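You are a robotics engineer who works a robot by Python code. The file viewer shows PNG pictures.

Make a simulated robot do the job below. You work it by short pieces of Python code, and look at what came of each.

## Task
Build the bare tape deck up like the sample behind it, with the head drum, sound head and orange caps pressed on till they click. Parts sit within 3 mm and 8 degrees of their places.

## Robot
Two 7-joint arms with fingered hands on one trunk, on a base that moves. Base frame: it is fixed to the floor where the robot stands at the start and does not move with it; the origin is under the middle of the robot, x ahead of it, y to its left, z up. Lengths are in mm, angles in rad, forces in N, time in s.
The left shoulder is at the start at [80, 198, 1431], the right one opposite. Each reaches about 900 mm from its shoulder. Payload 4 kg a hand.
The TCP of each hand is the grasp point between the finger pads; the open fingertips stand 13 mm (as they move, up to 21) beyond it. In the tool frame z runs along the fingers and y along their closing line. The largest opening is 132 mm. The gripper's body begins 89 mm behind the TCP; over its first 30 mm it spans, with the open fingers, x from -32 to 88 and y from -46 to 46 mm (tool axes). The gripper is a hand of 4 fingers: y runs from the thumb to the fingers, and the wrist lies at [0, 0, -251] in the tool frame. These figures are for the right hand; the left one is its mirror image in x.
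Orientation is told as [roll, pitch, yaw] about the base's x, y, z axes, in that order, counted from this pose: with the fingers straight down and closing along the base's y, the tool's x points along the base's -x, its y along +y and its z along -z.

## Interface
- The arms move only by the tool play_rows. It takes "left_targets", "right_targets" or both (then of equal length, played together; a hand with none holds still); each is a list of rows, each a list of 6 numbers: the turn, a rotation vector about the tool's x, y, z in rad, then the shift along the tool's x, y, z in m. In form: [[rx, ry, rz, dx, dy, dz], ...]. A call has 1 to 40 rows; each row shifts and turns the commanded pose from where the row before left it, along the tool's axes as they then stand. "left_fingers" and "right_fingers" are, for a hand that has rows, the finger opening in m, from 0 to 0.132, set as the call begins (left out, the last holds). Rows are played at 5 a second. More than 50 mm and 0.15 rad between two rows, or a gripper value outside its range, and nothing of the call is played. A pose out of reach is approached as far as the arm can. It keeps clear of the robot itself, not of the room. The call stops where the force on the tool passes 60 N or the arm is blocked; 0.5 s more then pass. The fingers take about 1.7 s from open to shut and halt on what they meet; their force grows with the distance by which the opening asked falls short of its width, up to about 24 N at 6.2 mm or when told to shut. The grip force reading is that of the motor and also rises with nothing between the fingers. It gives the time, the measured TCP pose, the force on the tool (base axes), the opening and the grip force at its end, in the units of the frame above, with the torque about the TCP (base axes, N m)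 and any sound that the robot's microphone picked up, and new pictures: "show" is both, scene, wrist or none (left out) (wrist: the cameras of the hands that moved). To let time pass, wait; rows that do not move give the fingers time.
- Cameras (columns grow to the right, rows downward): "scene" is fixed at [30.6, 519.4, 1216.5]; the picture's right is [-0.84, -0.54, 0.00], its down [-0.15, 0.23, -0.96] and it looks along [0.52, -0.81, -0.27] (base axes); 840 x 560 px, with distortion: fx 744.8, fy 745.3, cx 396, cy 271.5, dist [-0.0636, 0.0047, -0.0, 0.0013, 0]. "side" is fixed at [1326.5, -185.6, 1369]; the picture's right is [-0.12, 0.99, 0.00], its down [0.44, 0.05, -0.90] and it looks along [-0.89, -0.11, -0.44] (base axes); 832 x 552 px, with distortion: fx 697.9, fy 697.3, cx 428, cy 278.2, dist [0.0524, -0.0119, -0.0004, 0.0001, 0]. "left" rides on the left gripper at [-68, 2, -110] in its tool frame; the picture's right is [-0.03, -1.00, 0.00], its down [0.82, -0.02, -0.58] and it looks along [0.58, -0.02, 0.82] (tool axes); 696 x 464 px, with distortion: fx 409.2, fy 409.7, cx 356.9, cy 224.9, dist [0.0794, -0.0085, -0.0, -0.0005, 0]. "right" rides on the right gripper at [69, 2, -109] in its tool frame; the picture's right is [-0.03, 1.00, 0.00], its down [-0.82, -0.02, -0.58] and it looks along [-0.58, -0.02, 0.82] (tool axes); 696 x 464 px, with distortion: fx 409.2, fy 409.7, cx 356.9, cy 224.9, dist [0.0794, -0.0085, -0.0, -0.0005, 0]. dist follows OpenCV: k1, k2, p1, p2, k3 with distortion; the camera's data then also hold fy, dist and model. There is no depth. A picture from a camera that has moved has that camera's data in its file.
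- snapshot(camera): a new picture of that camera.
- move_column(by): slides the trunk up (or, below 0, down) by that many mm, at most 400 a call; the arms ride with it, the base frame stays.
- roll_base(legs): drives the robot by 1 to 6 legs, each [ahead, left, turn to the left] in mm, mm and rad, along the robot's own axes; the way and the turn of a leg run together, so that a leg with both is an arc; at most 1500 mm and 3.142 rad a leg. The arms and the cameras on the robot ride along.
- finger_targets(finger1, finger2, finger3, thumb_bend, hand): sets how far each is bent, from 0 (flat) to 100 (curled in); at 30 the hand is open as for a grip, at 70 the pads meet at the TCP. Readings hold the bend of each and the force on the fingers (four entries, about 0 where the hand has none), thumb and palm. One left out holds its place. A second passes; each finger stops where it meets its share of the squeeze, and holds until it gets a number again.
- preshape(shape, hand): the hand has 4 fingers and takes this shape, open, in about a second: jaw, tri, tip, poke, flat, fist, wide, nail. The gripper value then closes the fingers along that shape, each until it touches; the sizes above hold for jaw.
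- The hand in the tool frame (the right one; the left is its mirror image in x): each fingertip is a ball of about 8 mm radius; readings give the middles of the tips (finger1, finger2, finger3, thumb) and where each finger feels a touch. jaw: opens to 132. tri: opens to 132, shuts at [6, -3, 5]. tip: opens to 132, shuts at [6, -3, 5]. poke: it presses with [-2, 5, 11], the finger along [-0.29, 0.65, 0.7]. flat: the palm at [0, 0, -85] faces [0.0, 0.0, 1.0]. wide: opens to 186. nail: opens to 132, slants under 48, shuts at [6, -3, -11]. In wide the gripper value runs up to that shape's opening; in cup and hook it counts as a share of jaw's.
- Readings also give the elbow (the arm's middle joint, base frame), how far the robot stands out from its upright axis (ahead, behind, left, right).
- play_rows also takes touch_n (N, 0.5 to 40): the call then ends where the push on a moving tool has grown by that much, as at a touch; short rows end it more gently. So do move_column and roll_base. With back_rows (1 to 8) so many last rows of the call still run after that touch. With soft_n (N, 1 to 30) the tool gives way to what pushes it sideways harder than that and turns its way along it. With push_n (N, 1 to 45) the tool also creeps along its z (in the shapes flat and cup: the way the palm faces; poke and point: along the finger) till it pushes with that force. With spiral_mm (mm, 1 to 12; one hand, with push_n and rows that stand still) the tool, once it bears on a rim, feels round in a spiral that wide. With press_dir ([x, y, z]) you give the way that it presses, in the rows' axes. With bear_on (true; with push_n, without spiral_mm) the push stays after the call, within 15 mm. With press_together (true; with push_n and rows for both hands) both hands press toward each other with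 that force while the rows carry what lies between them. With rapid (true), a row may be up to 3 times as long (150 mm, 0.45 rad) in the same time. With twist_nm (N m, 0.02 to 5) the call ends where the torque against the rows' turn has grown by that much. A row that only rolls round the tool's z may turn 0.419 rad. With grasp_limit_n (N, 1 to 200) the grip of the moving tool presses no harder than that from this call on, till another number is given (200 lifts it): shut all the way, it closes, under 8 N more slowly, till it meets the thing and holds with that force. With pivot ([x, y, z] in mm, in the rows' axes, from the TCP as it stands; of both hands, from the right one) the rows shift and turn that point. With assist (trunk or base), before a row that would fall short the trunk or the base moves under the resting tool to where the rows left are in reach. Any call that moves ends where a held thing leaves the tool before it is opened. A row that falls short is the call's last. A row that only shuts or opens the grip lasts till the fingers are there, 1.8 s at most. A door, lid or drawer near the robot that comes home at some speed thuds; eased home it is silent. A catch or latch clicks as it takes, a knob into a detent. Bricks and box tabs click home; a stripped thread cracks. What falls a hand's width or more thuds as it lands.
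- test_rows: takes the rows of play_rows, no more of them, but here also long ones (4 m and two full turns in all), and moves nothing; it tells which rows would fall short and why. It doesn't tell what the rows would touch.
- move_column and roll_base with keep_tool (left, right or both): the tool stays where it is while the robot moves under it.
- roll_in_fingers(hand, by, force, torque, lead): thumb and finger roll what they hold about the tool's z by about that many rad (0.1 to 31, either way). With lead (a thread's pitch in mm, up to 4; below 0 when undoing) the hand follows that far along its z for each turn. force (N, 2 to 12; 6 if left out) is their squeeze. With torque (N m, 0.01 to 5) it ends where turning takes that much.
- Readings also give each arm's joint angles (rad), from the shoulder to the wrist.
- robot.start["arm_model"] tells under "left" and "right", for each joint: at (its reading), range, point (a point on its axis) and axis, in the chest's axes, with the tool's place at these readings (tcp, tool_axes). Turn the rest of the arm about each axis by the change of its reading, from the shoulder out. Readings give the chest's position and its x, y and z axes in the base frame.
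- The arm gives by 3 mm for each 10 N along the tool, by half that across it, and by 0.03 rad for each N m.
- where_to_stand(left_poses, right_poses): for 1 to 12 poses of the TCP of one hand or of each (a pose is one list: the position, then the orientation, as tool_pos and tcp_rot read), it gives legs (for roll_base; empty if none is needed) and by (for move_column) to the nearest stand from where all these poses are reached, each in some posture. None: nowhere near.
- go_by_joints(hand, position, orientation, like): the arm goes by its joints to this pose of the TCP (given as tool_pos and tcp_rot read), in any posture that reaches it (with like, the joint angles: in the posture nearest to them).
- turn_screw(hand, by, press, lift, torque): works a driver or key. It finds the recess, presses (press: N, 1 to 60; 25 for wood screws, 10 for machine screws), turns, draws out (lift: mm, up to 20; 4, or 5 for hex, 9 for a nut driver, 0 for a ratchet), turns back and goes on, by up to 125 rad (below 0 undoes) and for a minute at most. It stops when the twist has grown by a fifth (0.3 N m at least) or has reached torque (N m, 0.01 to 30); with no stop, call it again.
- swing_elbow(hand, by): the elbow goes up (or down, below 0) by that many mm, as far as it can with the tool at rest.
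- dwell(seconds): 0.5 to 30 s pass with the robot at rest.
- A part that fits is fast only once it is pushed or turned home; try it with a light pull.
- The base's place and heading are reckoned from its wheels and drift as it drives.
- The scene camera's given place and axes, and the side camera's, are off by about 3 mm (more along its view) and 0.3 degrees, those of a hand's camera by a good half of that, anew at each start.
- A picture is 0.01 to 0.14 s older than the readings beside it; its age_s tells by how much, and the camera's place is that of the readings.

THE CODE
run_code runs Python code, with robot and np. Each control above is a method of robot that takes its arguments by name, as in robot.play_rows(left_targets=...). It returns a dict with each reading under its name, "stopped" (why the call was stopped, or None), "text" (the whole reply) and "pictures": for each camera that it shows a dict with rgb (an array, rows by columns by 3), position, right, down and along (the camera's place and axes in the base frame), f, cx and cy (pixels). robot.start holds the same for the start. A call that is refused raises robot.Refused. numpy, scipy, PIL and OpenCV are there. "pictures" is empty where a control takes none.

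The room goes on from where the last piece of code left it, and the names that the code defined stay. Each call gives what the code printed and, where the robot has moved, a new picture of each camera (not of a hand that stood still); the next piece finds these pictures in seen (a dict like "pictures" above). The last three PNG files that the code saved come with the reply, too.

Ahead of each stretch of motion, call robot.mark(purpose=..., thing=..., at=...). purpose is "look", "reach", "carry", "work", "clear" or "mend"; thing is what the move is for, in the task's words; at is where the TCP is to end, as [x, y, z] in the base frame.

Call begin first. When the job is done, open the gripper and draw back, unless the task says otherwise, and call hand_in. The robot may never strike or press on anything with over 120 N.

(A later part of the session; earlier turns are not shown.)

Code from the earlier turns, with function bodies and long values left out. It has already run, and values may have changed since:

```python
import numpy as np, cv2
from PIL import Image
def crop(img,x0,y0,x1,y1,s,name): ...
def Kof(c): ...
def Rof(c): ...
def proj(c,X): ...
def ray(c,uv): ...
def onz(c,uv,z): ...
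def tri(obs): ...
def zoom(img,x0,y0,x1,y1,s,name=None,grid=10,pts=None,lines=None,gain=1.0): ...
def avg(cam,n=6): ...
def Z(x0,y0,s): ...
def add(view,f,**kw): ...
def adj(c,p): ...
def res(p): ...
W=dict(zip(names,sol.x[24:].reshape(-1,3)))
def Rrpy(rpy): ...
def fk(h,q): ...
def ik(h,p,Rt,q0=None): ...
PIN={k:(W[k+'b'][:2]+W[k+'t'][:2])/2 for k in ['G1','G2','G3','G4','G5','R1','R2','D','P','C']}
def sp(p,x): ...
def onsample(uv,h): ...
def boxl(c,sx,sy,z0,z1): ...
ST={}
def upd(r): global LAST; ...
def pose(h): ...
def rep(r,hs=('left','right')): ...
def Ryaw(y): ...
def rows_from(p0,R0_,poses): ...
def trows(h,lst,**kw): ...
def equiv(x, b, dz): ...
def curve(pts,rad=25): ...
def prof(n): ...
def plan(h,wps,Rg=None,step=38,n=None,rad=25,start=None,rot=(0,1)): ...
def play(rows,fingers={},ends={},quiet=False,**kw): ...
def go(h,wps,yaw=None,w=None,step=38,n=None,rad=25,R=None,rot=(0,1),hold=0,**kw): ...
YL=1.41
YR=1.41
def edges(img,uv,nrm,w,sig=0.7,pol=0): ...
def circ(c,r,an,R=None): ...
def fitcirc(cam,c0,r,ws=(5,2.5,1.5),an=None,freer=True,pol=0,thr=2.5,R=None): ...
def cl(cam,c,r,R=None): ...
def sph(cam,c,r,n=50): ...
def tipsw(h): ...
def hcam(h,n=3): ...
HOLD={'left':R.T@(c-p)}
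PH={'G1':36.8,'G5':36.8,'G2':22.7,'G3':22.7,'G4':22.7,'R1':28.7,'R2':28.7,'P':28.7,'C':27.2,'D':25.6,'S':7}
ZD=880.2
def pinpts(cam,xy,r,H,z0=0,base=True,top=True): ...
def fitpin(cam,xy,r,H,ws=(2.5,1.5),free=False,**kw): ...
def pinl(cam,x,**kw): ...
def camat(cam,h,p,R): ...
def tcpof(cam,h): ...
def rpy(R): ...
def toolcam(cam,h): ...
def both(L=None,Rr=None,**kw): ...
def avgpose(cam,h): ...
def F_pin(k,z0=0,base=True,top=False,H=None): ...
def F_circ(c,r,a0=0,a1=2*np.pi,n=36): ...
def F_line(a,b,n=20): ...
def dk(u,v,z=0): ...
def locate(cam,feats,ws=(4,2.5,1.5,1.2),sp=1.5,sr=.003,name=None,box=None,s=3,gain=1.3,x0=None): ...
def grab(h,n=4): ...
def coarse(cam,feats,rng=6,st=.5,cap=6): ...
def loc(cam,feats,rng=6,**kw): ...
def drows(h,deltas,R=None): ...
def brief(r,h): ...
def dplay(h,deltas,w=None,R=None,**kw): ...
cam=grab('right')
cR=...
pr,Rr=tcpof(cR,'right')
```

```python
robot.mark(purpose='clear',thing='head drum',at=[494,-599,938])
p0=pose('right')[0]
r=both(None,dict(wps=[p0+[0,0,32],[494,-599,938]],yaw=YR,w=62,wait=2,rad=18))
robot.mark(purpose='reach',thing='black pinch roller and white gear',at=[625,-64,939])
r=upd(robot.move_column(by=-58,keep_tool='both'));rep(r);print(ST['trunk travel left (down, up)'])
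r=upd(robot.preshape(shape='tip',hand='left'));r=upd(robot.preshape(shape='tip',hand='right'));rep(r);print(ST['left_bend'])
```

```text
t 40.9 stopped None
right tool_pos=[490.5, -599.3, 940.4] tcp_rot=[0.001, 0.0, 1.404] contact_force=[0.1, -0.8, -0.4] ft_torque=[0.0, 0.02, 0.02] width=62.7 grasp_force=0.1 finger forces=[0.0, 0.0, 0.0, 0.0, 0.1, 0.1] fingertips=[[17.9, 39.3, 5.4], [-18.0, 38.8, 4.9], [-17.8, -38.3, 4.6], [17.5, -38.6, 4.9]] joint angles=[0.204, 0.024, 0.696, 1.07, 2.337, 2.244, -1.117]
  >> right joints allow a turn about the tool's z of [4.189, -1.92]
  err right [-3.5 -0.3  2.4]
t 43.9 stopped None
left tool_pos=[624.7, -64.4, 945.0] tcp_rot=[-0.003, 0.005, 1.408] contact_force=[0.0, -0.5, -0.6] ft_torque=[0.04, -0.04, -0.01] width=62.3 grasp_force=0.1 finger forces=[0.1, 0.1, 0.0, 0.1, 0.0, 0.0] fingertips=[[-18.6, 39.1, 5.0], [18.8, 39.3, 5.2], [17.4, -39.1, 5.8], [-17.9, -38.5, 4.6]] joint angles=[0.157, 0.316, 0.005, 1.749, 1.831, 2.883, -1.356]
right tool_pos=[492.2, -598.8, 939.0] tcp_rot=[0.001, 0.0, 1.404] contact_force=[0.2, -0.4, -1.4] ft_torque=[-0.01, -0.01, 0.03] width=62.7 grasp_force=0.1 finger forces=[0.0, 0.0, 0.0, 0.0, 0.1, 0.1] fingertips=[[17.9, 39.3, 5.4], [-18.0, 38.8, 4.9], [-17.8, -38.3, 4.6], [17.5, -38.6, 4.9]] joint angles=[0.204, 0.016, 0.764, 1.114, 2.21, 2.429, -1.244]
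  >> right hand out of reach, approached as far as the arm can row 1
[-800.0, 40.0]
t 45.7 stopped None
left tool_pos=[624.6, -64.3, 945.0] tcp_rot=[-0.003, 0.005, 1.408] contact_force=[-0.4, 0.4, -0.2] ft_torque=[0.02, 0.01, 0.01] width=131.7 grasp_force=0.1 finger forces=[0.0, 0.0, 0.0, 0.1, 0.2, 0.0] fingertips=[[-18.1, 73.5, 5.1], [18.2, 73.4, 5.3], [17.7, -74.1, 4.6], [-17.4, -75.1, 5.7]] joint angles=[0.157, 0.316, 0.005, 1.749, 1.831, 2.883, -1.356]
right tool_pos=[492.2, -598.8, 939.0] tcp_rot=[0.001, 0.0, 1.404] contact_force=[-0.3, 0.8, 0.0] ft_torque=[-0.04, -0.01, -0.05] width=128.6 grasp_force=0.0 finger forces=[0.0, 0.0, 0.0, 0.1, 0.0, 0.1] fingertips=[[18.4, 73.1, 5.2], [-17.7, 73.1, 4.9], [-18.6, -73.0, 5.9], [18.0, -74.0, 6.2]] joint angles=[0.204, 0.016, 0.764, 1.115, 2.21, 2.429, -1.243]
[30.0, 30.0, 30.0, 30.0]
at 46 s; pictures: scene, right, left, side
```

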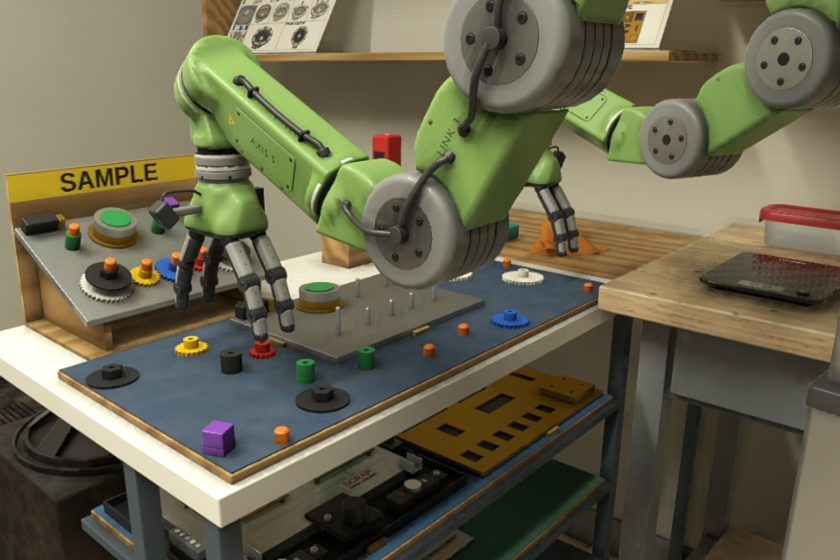

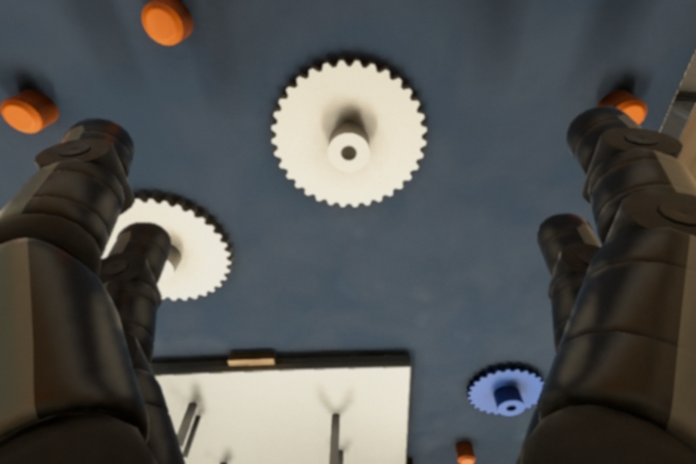

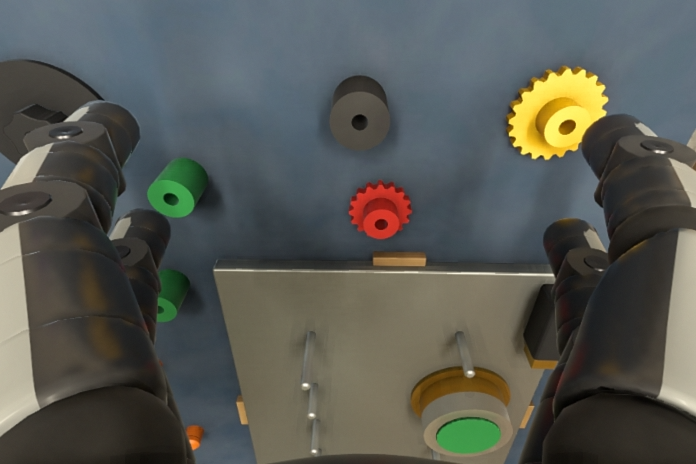

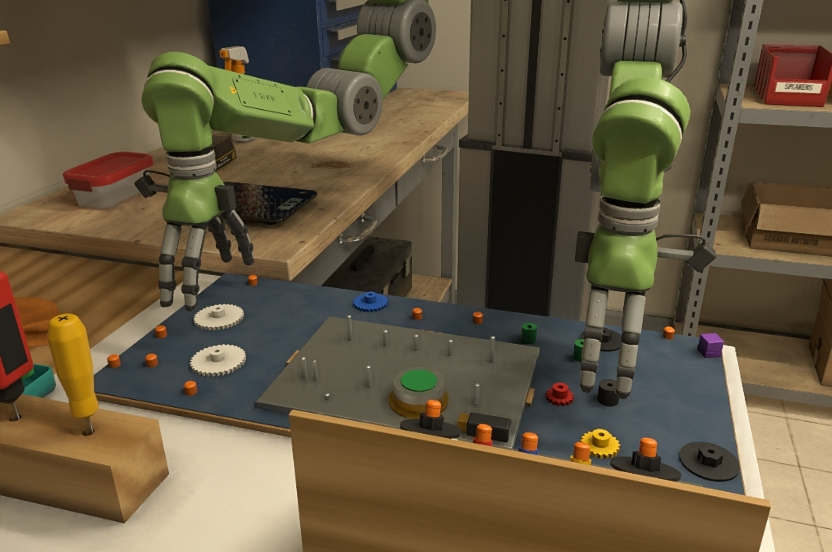

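```python
robot.mark(purpose='reach',thing='black pinch roller',at=[625,-68,920])
r=go('left',[[625,-68,920]],YL,w=38,n=5)
print(ST['left_bend'])
```

```text
t 47.2 stopped None
left tool_pos=[624.2, -68.7, 918.8] tcp_rot=[-0.003, 0.005, 1.408] contact_force=[-0.2, 0.1, 0.4] ft_torque=[0.02, 0.01, -0.01] width=53.9 grasp_force=0.1 finger forces=[0.1, 0.0, 0.0, 0.1, 0.0, 0.0] fingertips=[[-17.6, 30.5, 5.6], [18.3, 31.2, 7.4], [17.3, -31.0, 6.5], [-18.3, -40.2, 4.8]] joint angles=[0.148, 0.337, -0.084, 1.745, 2.042, 2.649, -1.136]
  >> left joints allow a turn about the tool's z of [1.92, -4.014]
  err left [-0.8 -0.7 -1.2]
[56.0, 56.0, 56.0, 51.0]
at 47 s; pictures: scene, right, left, side
```

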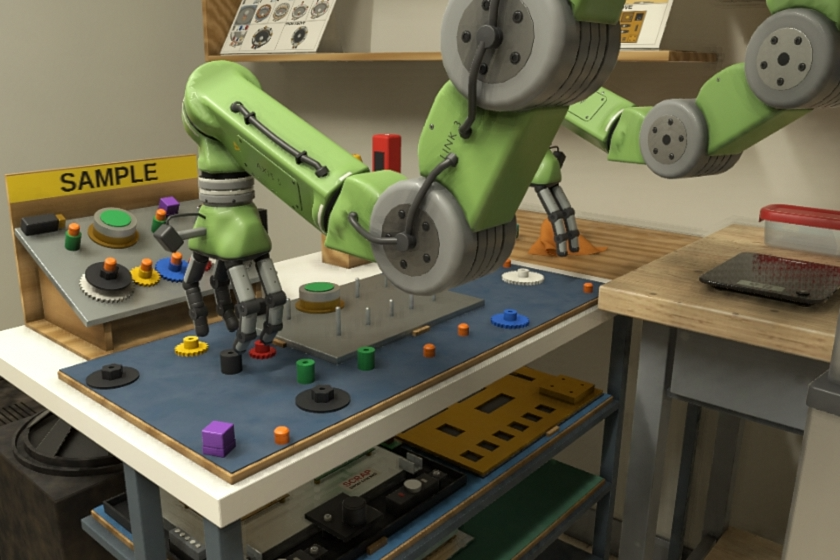

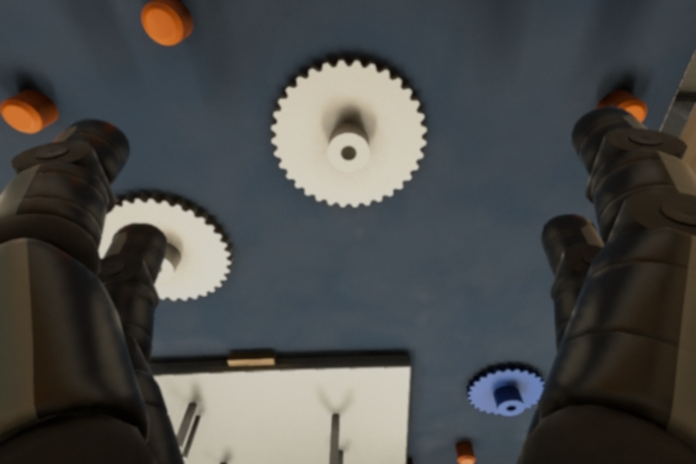

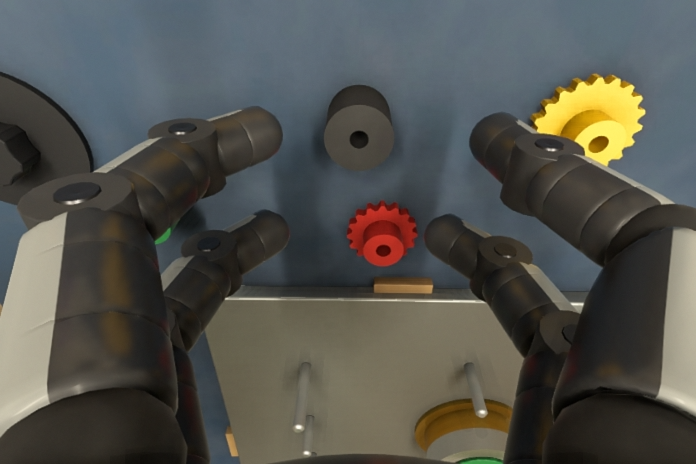

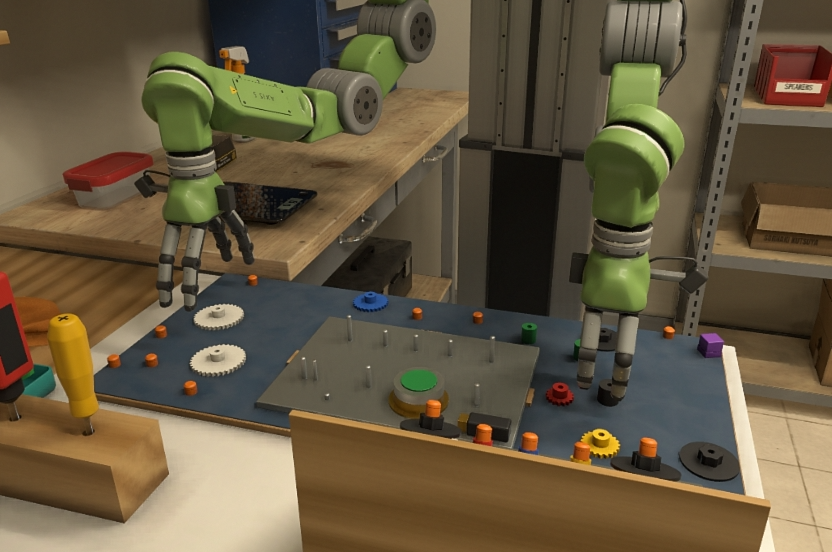

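```python
import time
time.sleep(1)
cam=grab('left');zoom(cam['rgb'],120,40,620,340,3,'a.png',gain=1.3)
print(robot.test_rows(left_targets=[[0,0,0,0,0,0]])['text'])
print(pose('left'))
```

```text
every row is in reach
left fingertips at the last pose, as now bent (base frame): [[600.0, -46.0, 914.0], [594.0, -82.0, 914.0], [649.0, -91.0, 914.0], [659.0, -56.0, 915.0]]
(array([624.2, -68.7, 918.8]), array([[-0.16, -0.99,  0.  ],
       [-0.99,  0.16, -0.01],
       [ 0.  , -0.  , -1.  ]]))
at 47 s; pictures: scene, left, side, a.png
```

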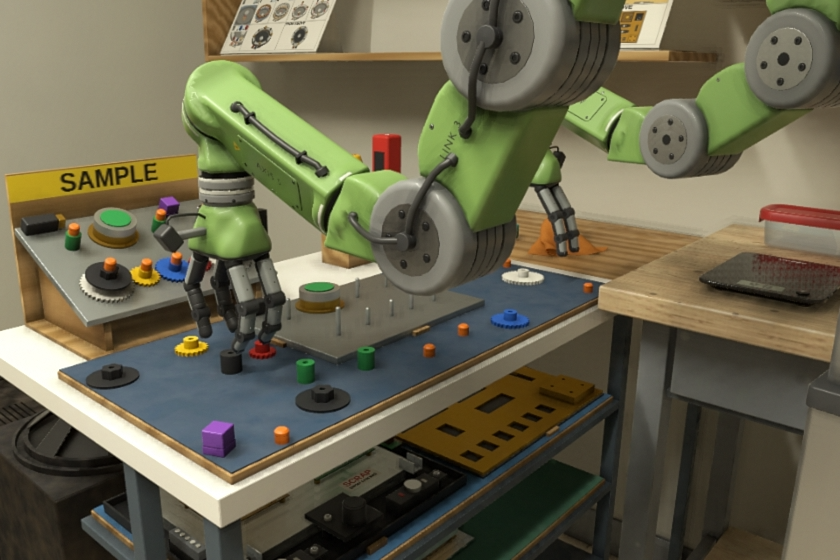

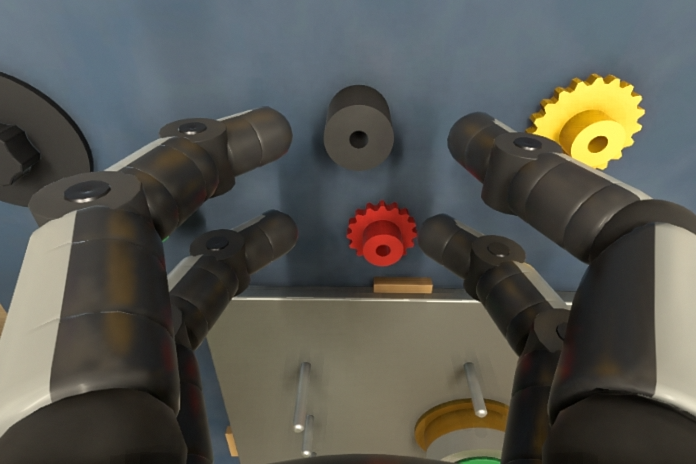

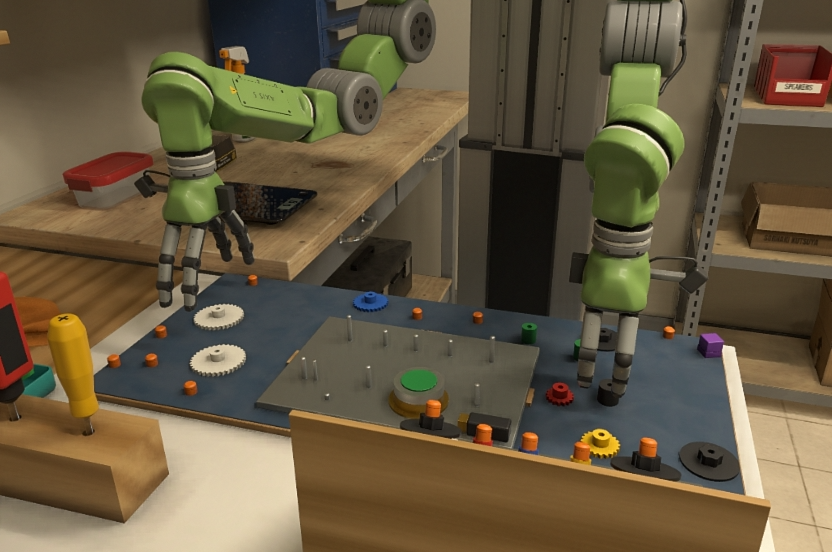

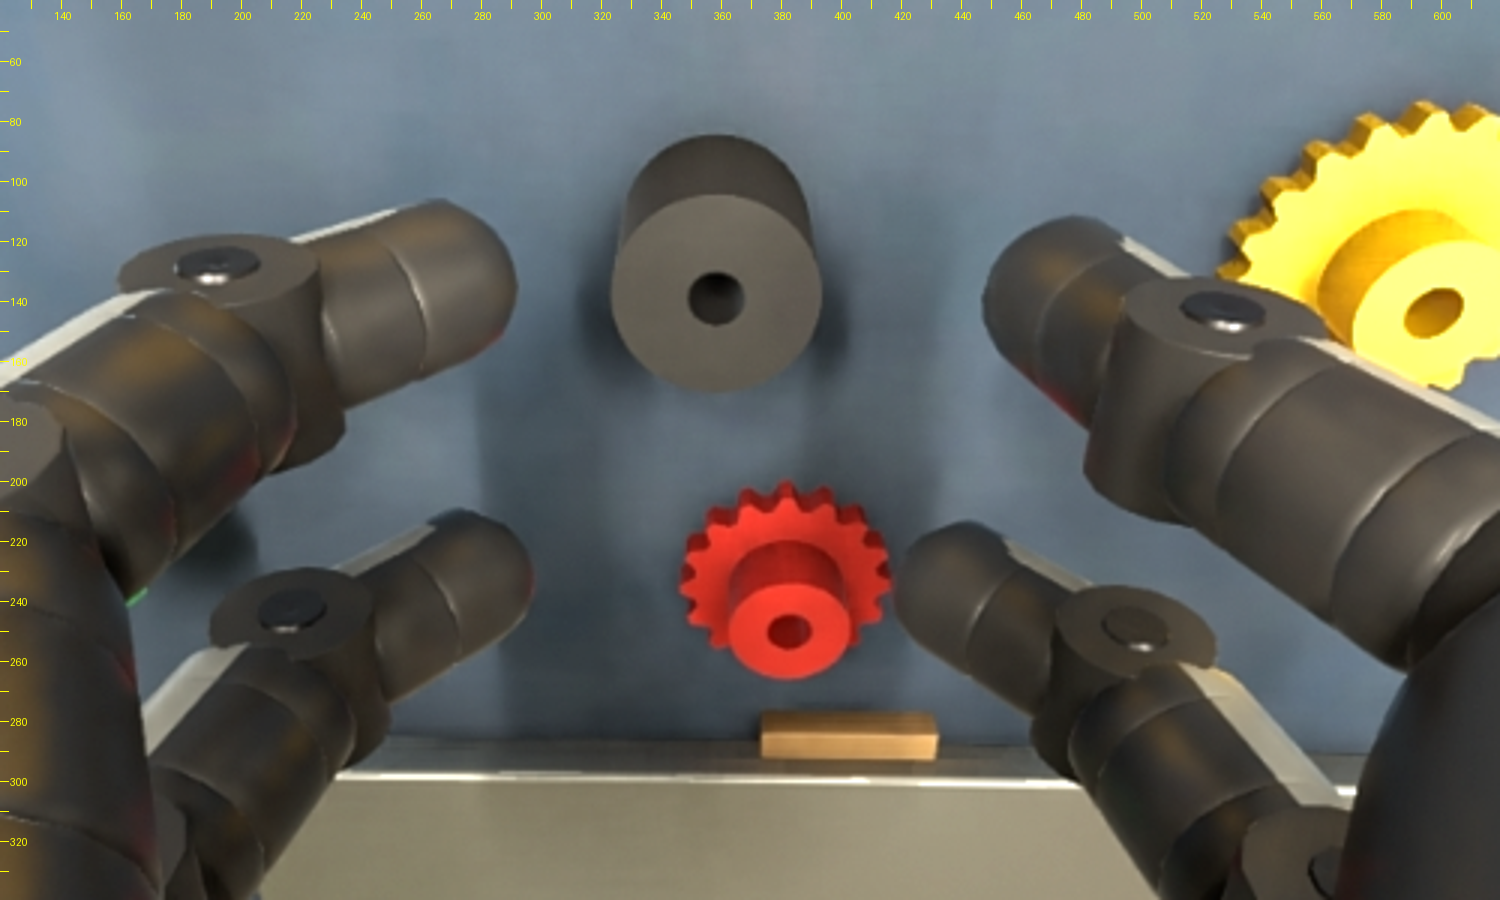

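```python
def F_part(k,r):return F_circ(W[k],r)
cL=loc(cam,{'black':F_part('black',12.42),'blackh':F_part('black',3.25),'red':F_part('red',3.25),'redh':F_part('red',9.1),'yellow':F_part('yellow',3.25),'G1':F_pin('G1'),'R1':F_pin('R1'),'edgeL':F_line(dk(-80,149.7),dk(40,149.7))},name='a.png',s=2)
pl,Rl=tcpof(cL,'left');print(pl,pose('left')[0],rpy(Rl)*1000)
print(fitcirc(cL,W['black'],12.42,ws=(2,1.5)),W['black'])
SX={'left':-18.,'right':18.}
def tcp_for(h,xy,z,yaw,off=None):
    o=np.array([SX[h],0,0]) if off is None else np.array([off[0],off[1],0])
    return np.r_[xy[:2],z]-Ryaw(yaw)@o
for y in (1.41,.6,.3):
    print(y);trows('left',[[624,-76,945,1.6],[*tcp_for('left',PIN['P']+[3,0],935,y),y],[*tcp_for('left',PIN['P']+[3,0],900,y),y]])
```

```text
coarse [-3.  1.  0.]
locate [-2.94  1.91  0.82] [-1.38 -1.69 -1.52] {'black': '35/36', 'blackh': '36/36', 'red': '36/36', 'redh': '36/36', 'yellow': '36/36', 'G1': '58/69', 'R1': '30/57', 'edgeL': '19/20'}
[621.82 -66.67 919.08] [624.2 -68.7 918.8] [  -3.06    5.49 1406.83]
(array([623.14, -58.46, 892.31]), np.float64(12.447315572121516), 70, 72) [623.14 -58.48 892.31]
1.41
left hand would fall short: row 3 (row 3: the arm is stretched; short by 33.0 mm and 0.0 rad; the last pose is in reach with the trunk moved by -50.0 mm; with assist the robot looks for a place from which the rows are in reach)
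left fingertips at the last pose, as now bent (base frame): [[613.0, -420.0, 893.0], [608.0, -456.0, 893.0], [663.0, -464.0, 893.0], [673.0, -430.0, 894.0]]
0.6
every row is in reach
left fingertips at the last pose, as now bent (base frame): [[625.0, -402.0, 893.0], [596.0, -422.0, 893.0], [627.0, -468.0, 893.0], [659.0, -451.0, 894.0]]
0.3
every row is in reach
left fingertips at the last pose, as now bent (base frame): [[633.0, -398.0, 893.0], [598.0, -408.0, 893.0], [615.0, -462.0, 893.0], [651.0, -455.0, 894.0]]
at 47 s; pictures: scene, side, a.png
```

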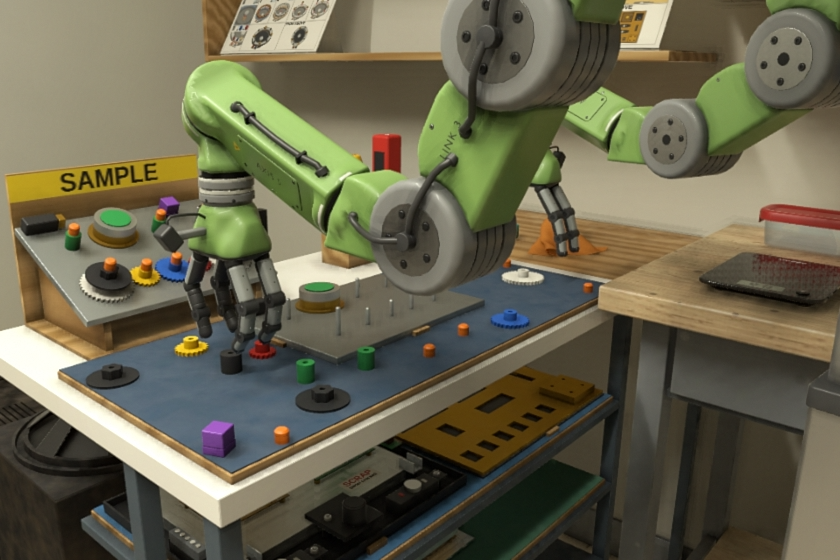

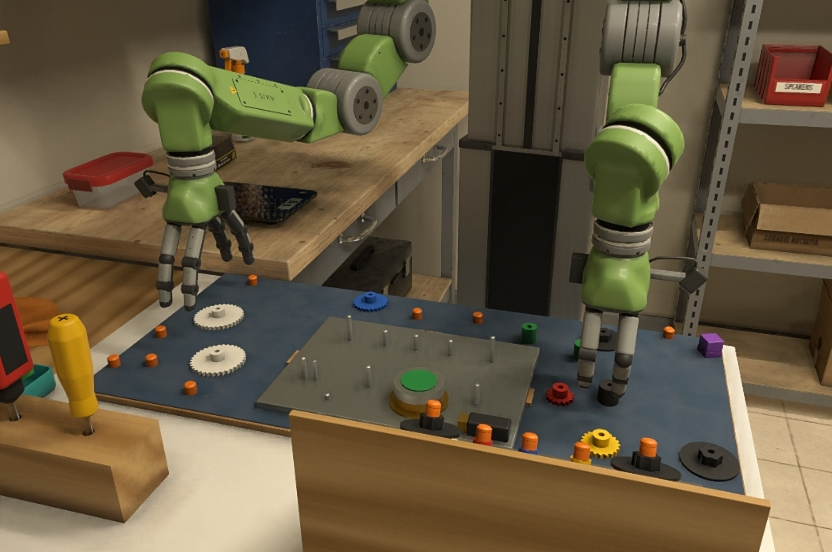

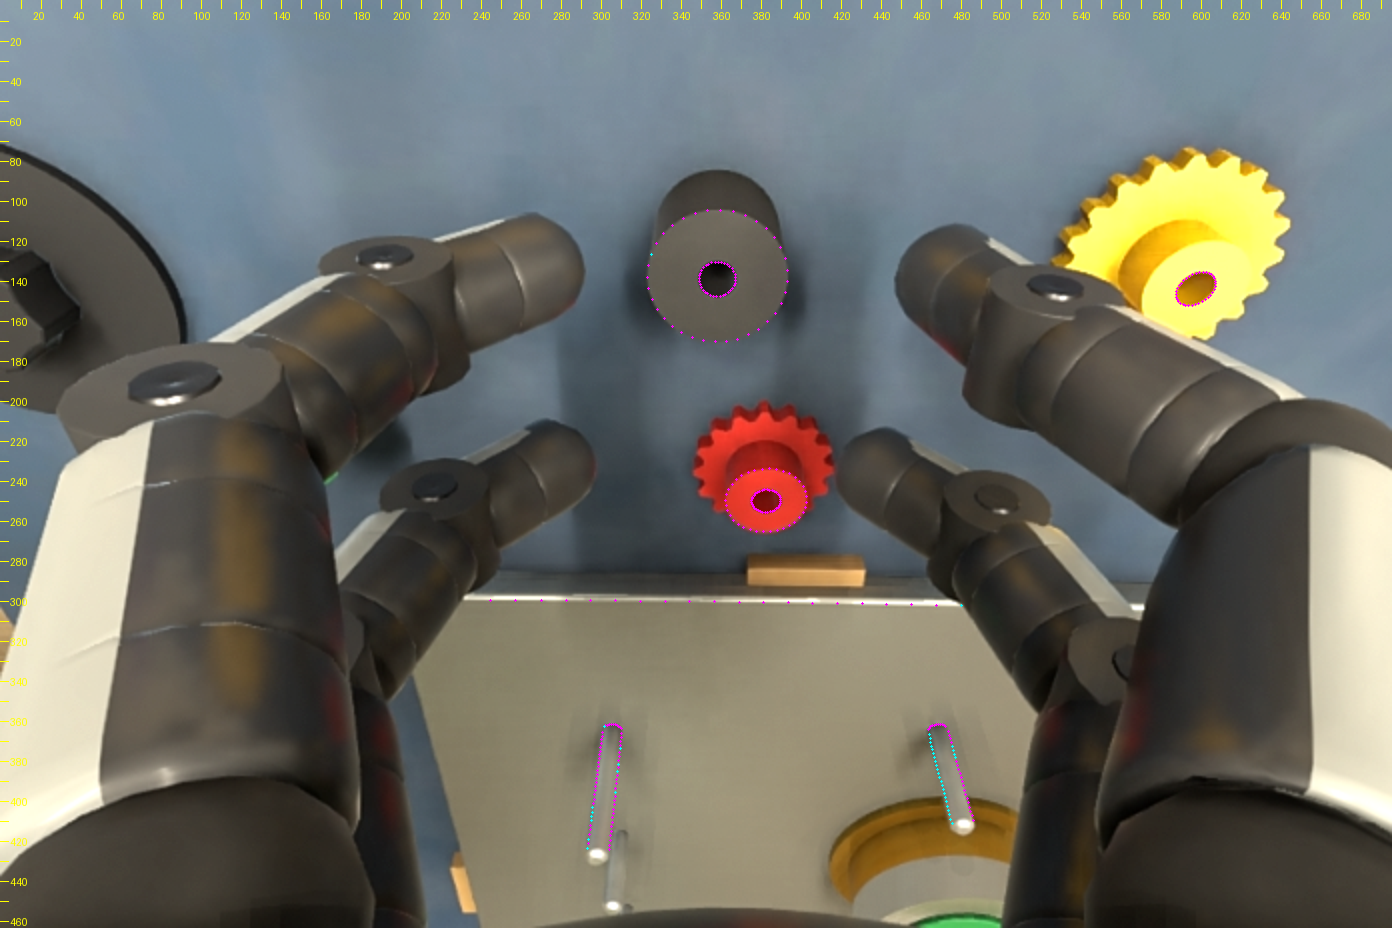

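```python
OFF={'left':np.zeros(3),'right':np.zeros(3)};EST={}
def setloc(h,c):
    p,R=tcpof(c,h);OFF[h]=p-pose(h)[0];EST[h]=(p,R);print(h,'TCP in map',p,'rpy mrad',(rpy(R)*1000).round(),'map-read',OFF[h]);return p,R
def mpose(h):
    if h in EST:return EST[h]
    p,R=pose(h);return p+OFF[h],R
def mv(left=None,right=None,**kw):
    rows={};fg={};ends={}
    for h,s in(('left',left),('right',right)):
        if not s: continue
        st=mpose(h)
        if 'wps' in s:
            rows[h],ends[h]=plan(h,s['wps'],Ryaw(s['yaw']) if 'yaw' in s else s.get('R'),s.get('step',38),s.get('n'),s.get('rad',22),start=st,rot=s.get('rot',(0,1)))
        else: rows[h],ends[h]=[],st
        rows[h]=[[0.]*6]*s.get('wait',0)+rows[h]+[[0.]*6]*s.get('hold',0)
        if 'w' in s: fg[h]=s['w']
    r=play(rows,fg,quiet=True,**kw)
    for h in rows:
        if r['stopped']: EST.pop(h,None)
        else: EST[h]=ends[h]
        print(h,end=' ');brief(r,h);print('   tips',ST[h+'_fingertips'],'read+off-aim',pose(h)[0]+OFF[h]-ends[h][0],'j',np.round(ST[h+'_joint angles'],2))
    return r
setloc('left',cL)
t=tcp_for('left',W['black'],892.5,1.6)
robot.mark(purpose='reach',thing='black pinch roller',at=t.round().tolist())
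r=mv(left=dict(wps=[t+[0,0,17],t],yaw=1.6,step=12,rad=10,rot=(0,.6)))
r=mv(left=dict(w=15,hold=1))
```

```text
left TCP in map [621.82 -66.67 919.08] rpy mrad [  -3.    5. 1407.] map-read [-2.38  2.03  0.28]
left t 48.5 stopped: None tool_pos=[626.7, -76.9, 892.5] contact_force=[0.2, 0.1, -0.7] ft_torque=[0.03, -0.03, 0.0] width=39.5 grasp_force=0.1 finger forces=[0.0, 0.1, 0.0, 0.0, 0.1, 0.0]
   tips [[-18.2, 27.0, 5.4], [17.6, 27.0, 6.0], [17.9, -27.3, 5.0], [-18.2, -27.0, 5.4]] read+off-aim [0.66 1.6  0.28] j [ 0.12  0.35 -0.13  1.69  2.18  2.47 -0.77]
left t 49.6 stopped: None tool_pos=[626.6, -76.8, 892.6] contact_force=[0.8, 0.0, 0.1] ft_torque=[0.01, -0.02, 0.01] width=20.9 grasp_force=22.0 finger forces=[21.5, 0.0, 0.0, 0.0, 21.4, 0.1]
  >> left_mean force [-0.03, 0.05, -0.04]
  >> left_touch [[-17.2, 12.0, 3.8], None, None, [-18.7, -12.3, 4.5]]
   tips [[-18.2, 17.2, 3.6], [18.3, 4.6, -0.3], [18.6, -5.6, 0.4], [-18.0, -17.0, 2.9]] read+off-aim [0.56 1.7  0.38] j [ 0.12  0.35 -0.13  1.69  2.18  2.46 -0.77]
at 50 s; pictures: scene, left, side
```

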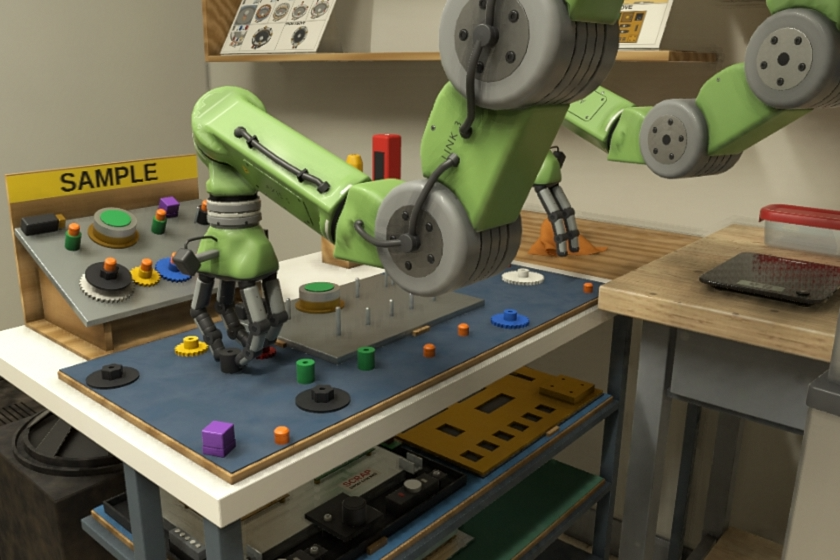

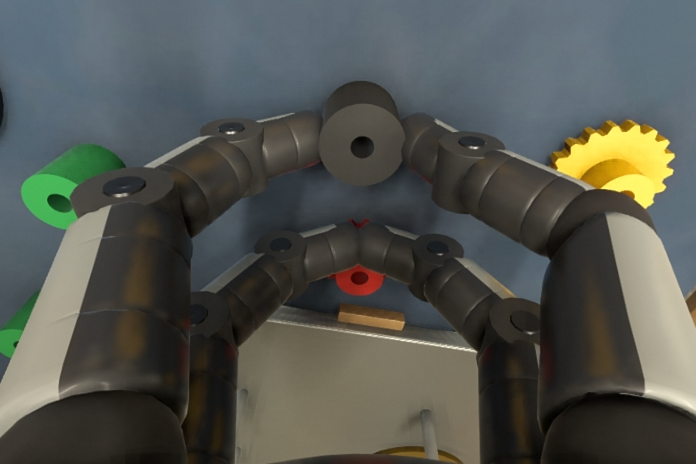

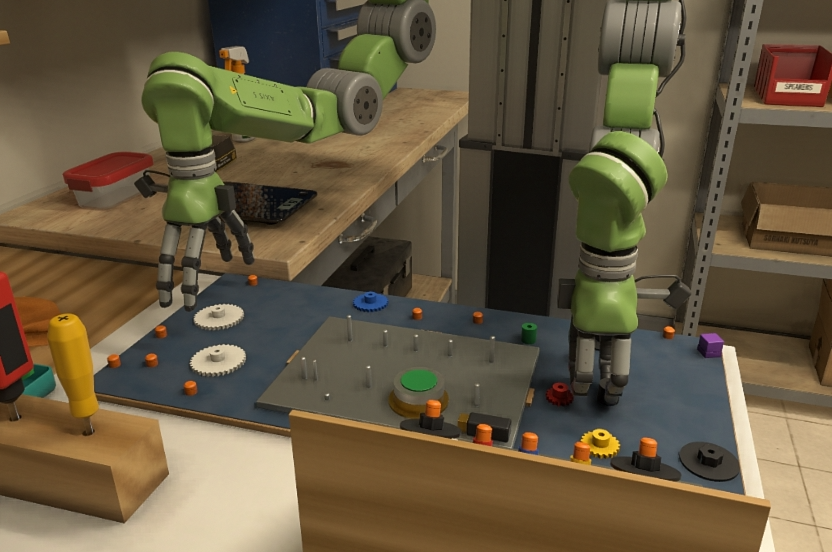

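```python
def inhand(h,cam,uv,z0,r,rh=None,zs=(-1,0,1),an=None):
    tc=toolcam(cam,h);out=[]
    for dz in zs:
        c=onz(tc,uv,z0+dz)
        if rh: c=fitcirc(tc,c,rh,ws=(4,2,1.5))[0];ch=c.copy()
        c,r_,n,_=fitcirc(tc,c,r,ws=(3,2,1.5),an=an);out.append([*c,r_,n]+(list(ch[:2]) if rh else []))
    out=np.array(out);print(out);return out
cam=grab('left');o=inhand('left',cam,(362,147),.2,12.42,3.25)
tc=toolcam(cam,'left');print('bottom',fitcirc(tc,o[1,:3]+[0,0,22.2],12.42,an=np.pi+np.linspace(-1.1,1.1,30),freer=False,ws=(3,1.5)))
HOLD['left']=o[1,:3]
def carry(h,xy,zh,yaw,ztr,**kw):
    p,R=mpose(h);t=tcp_for(h,xy,zh,yaw,HOLD[h]);d=t-p;d[2]=0;d/=np.linalg.norm(d)
    return dict(wps=[np.r_[p[:2],ztr],np.r_[(t-d*18)[:2],max(ztr,zh)],t],yaw=yaw,rot=(.08,.9),**kw),t
s,t=carry('left',PIN['P'],ZD+29.3+7+22.4,.5,948)
robot.mark(purpose='carry',thing='black pinch roller',at=t.round().tolist())
r=mv(left=s)
cam=grab('left');o=inhand('left',cam,(362,147),.2,12.42,3.25)
```

```text
[[-18.11  -0.53  -0.8   12.57  67.   -18.1   -0.53]
 [-17.65  -0.56   0.2   12.68  67.   -17.65  -0.56]
 [-17.19  -0.58   1.2   12.8   67.   -17.19  -0.58]]
bottom (array([-17.58,  -0.18,  22.4 ]), 12.42, 30, 30)
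left t 53.6 stopped: None tool_pos=[626.5, -432.9, 938.6] contact_force=[-0.3, 0.1, -0.6] ft_torque=[-0.02, 0.01, 0.0] width=17.4 grasp_force=9.3 finger forces=[9.0, 0.0, 0.0, 0.0, 9.0, 0.1]
  >> left_touch [[-17.7, 12.7, 4.7], None, None, [-18.7, -12.2, 5.3]]
   tips [[-17.8, 17.1, 4.5], [18.4, 6.2, 0.9], [17.9, -7.8, 1.0], [-17.6, -17.4, 5.4]] read+off-aim [ 3.02  2.12 -0.02] j [-0.51  1.03 -0.2   0.78  2.49  1.97 -0.93]
[[-18.9   -0.06  -0.8   12.39  66.   -18.86  -0.06]
 [-18.45  -0.09   0.2   12.5   66.   -18.41  -0.09]
 [-18.    -0.11   1.2   12.62  66.   -17.96  -0.11]]
at 54 s; pictures: scene, left, side
```

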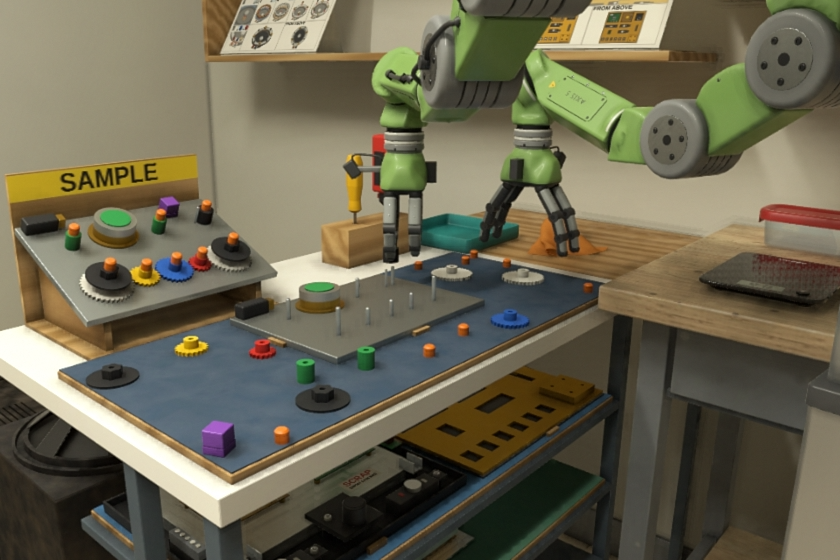

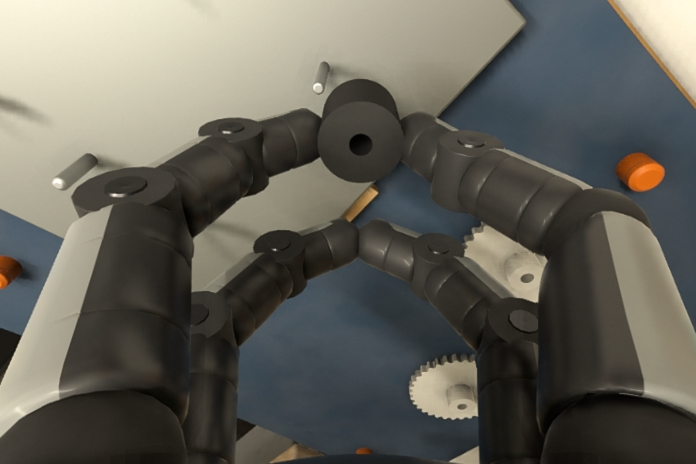

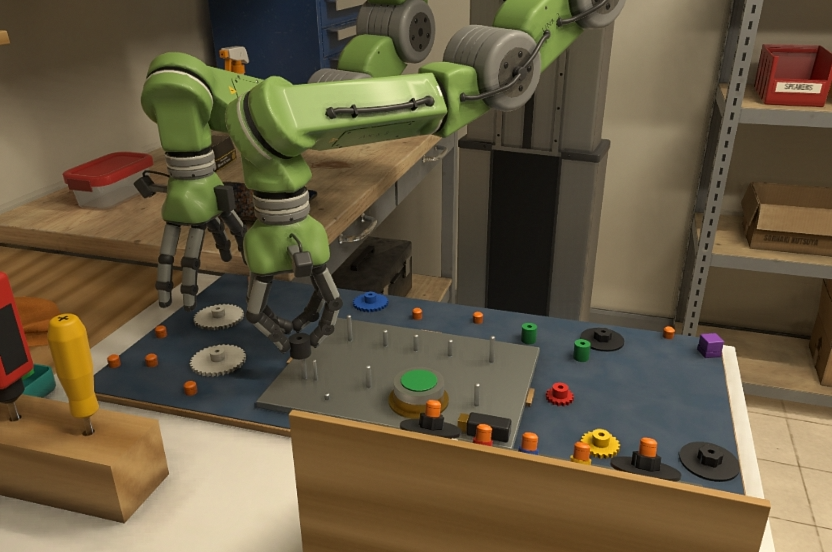

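```python
cL=loc(cam,{'C':F_pin('C'),'G5':F_pin('G5'),'edgeR':F_line(dk(58,-150),dk(103,-150)),'edgeF':F_line(dk(105,-148),dk(105,-135)),'edgeN':F_line(dk(-104.7,-100),dk(-104.7,-60)),'whiteA':F_part('whiteA',3.25),'whiteB':F_part('whiteB',3.25)},name='a.png',s=2)
pl,Rl=setloc('left',cL)
tc=toolcam(cam,'left');top=np.array([-18.78,-.07,-.5]);bot=fitcirc(tc,top+[0,0,22.2],12.42,an=np.pi+np.linspace(-1.1,1.1,30),freer=False,ws=(3,1.5));print(bot)
print('top',pl+Rl@top,'bottom',pl+Rl@bot[0],'pin',PIN['P'],PIN['C'],fitpin(cL,PIN['C'],2,27.2,top=False,free=True))
```

```text
coarse [-2.  -1.5  0. ]
locate [-2.45 -1.89  0.38] [-0.18 -4.29 -3.51] {'C': '52/53', 'G5': '25/69', 'edgeR': '4/20', 'edgeF': '0/20', 'edgeN': '7/20', 'whiteA': '36/36', 'whiteB': '36/36'}
left TCP in map [ 624.24 -434.94  938.24] rpy mrad [  8.  -7. 501.] map-read [-2.26 -2.04 -0.36]
(array([-18.31,  -0.06,  21.7 ]), 12.42, 30, 30)
top [ 640.74 -425.99  938.87] bottom [ 640.38 -425.97  916.67] pin [ 636.86 -425.02] [ 639.06 -410.48] (array([ 639.17, -410.42,    1.93,   27.2 ]), 47, 53)
at 54 s; pictures: a.png
```

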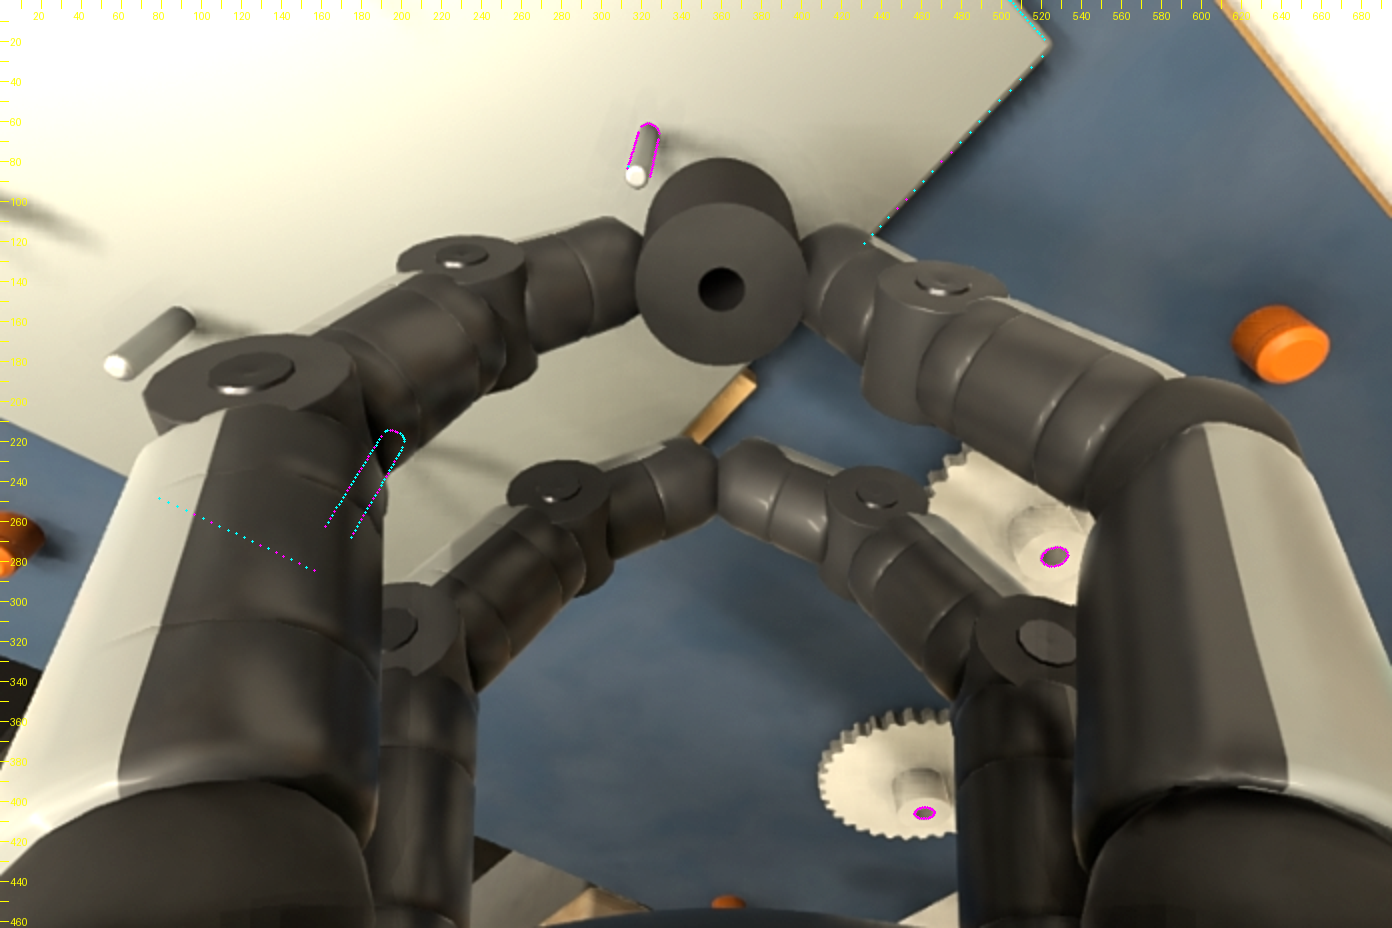

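```python
def handmask(cam,h):
    m=np.zeros(cam['rgb'].shape[:2],np.uint8);tc=toolcam(cam,h);tips=np.array(ST[h+'_fingertips'])
    for t in tips:
        sg=np.sign(t[1]);y=abs(t[1]);f=np.clip((74-y)/66,0,1)
        a=np.radians(-8+68*f)      # slant of the last link
        j2=np.array([t[0],sg*(y+22*np.sin(a)),t[2]-22*np.cos(a)])
        j1=np.array([t[0],sg*(54-12*f),-48]);j0=np.array([t[0],sg*30,-92])
        for A,B,r0,r1 in((t,j2,9,12.5),(j2,j1,12.5,13.5),(j1,j0,13.5,14)):
            for s_ in np.linspace(0,1,9):
                uv=sph(tc,A+(B-A)*s_,r0+(r1-r0)*s_,20)
                if np.abs(uv).max()<3000: cv2.fillConvexPoly(m,cv2.convexHull(uv.round().astype(np.int32)),1)
    m[452:]=1
    return m
def cylmask(m,cam,c,r,z0,z1):
    an=np.linspace(0,6.28,24);Q=np.vstack([circ([c[0],c[1],z0],r,an),circ([c[0],c[1],z1],r,an)])
    Xc=(Q-cam['position'])@Rof(cam).T
    if (Xc[:,2]>20).all() and (np.abs(Xc[:,:2]/Xc[:,2:]).max()<1.6): cv2.fillConvexPoly(m,cv2.convexHull(proj(cam,Q).round().astype(np.int32)),1)
    return m
LOOSE={'yellow','red','greenA','greenB','reelA','reelB','whiteA','whiteB','blue'}
PINZ={k:0 for k in PIN if k!='D'}    # height up to which each pin is covered
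BODIES=[(PIN['D'],35.5,0,3.5),(PIN['D'],29.7,0,29.5)]
def autof(cam,h,held=None,skip=(),extra={}):
    m=handmask(cam,h)
    if held is not None:
        tc=toolcam(cam,h)
        for r_,z0,z1 in held: cylmask(m,tc,HOLD[h],r_+1.5,HOLD[h][2]+z0,HOLD[h][2]+z1)
    m=cv2.dilate(m,np.ones((7,7),np.uint8))
    F={k:F_pin(k,z0=z,base=(z==0)) for k,z in PINZ.items() if z<PH[k]-4}
    rh=3.25 if h=='left' else 3.05
    F.update({k:F_circ(W[k],rh,n=24) for k in LOOSE})
    cs=[(-104.8,-149.8),(104.8,-149.8),(104.8,149.8),(-104.8,149.8)]
    for i,nm in enumerate(['eR','eF','eL','eN']): F[nm]=F_line(dk(*cs[i]),dk(*cs[(i+1)%4]),n=30)
    F.update(extra);out={}
    for k,f in F.items():
        if k in skip: continue
        a,b=f(cam);Xc=(a-cam['position'])@Rof(cam).T
        ok=(Xc[:,2]>30)&(np.abs(Xc[:,0]/Xc[:,2])<.85)&(np.abs(Xc[:,1]/Xc[:,2])<.6);uv=proj(cam,a).round().astype(int)
        ok&=(uv[:,0]>6)&(uv[:,0]<690)&(uv[:,1]>6)&(uv[:,1]<458)
        ok[ok]=m[uv[ok,1],uv[ok,0]]==0
        d=cam['position']-a
        for c,r_,z0,z1 in BODIES:   # hidden behind a placed part?
            for z in np.linspace(z0,z1,5)[1:]:
                t=(ZD+z-a[:,2])/d[:,2];ok&=~((t>.004)&(np.linalg.norm(a[:,:2]+d[:,:2]*t[:,None]-c,axis=1)<r_+1))
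        if ok.sum()>=5: out[k]=(lambda a,b:lambda cam:(a,b))(a[ok],b[ok])
    return out,m
def look(h,held=None,cam=None,name='a.png',s=2,skip=(),extra={},rng=5,**kw):
    cam=cam or grab(h);c0=adj(cam,np.r_[OFF[h],0,0,0])
    F,m=autof(c0,h,held,skip,extra);c=loc(c0,F,rng=rng,name=name,s=s,**kw);setloc(h,c);CAM[h]=c;return c
CAM={}
HOLD['left']=top
cL=look('left',held=[(12.5,0,22.3)],cam=cam);pl,Rl=EST['left']
m=handmask(cam,'left');im=np.array(Image.open('a.png'));cn,_=cv2.findContours(cv2.resize(m,None,fx=2,fy=2,interpolation=0),cv2.RETR_LIST,cv2.CHAIN_APPROX_NONE);cv2.drawContours(im,cn,-1,(0,255,0),1);Image.fromarray(im).save('a.png')
print('top',pl+Rl@top,'bottom',pl+Rl@bot[0],'pin',PIN['P'],PIN['C'],fitpin(cL,PIN['C'],2,27.2,top=False,free=True))
```

```text
coarse [0.5 0.5 0. ]
locate [ 0.37 -0.49  1.05] [ 3.86 -1.69 -3.99] {'G4': '27/47', 'C': '46/48', 'whiteB': '24/24', 'eR': '0/8'}
left TCP in map [ 624.5  -435.11  938.56] rpy mrad [ 13.  -7. 501.] map-read [-2.   -2.21 -0.04]
top [ 641.01 -426.16  939.19] bottom [ 640.59 -426.06  916.99] pin [ 636.86 -425.02] [ 639.06 -410.48] (array([ 639.19, -410.44,    1.95,   27.2 ]), 50, 53)
at 54 s; pictures: a.png
```

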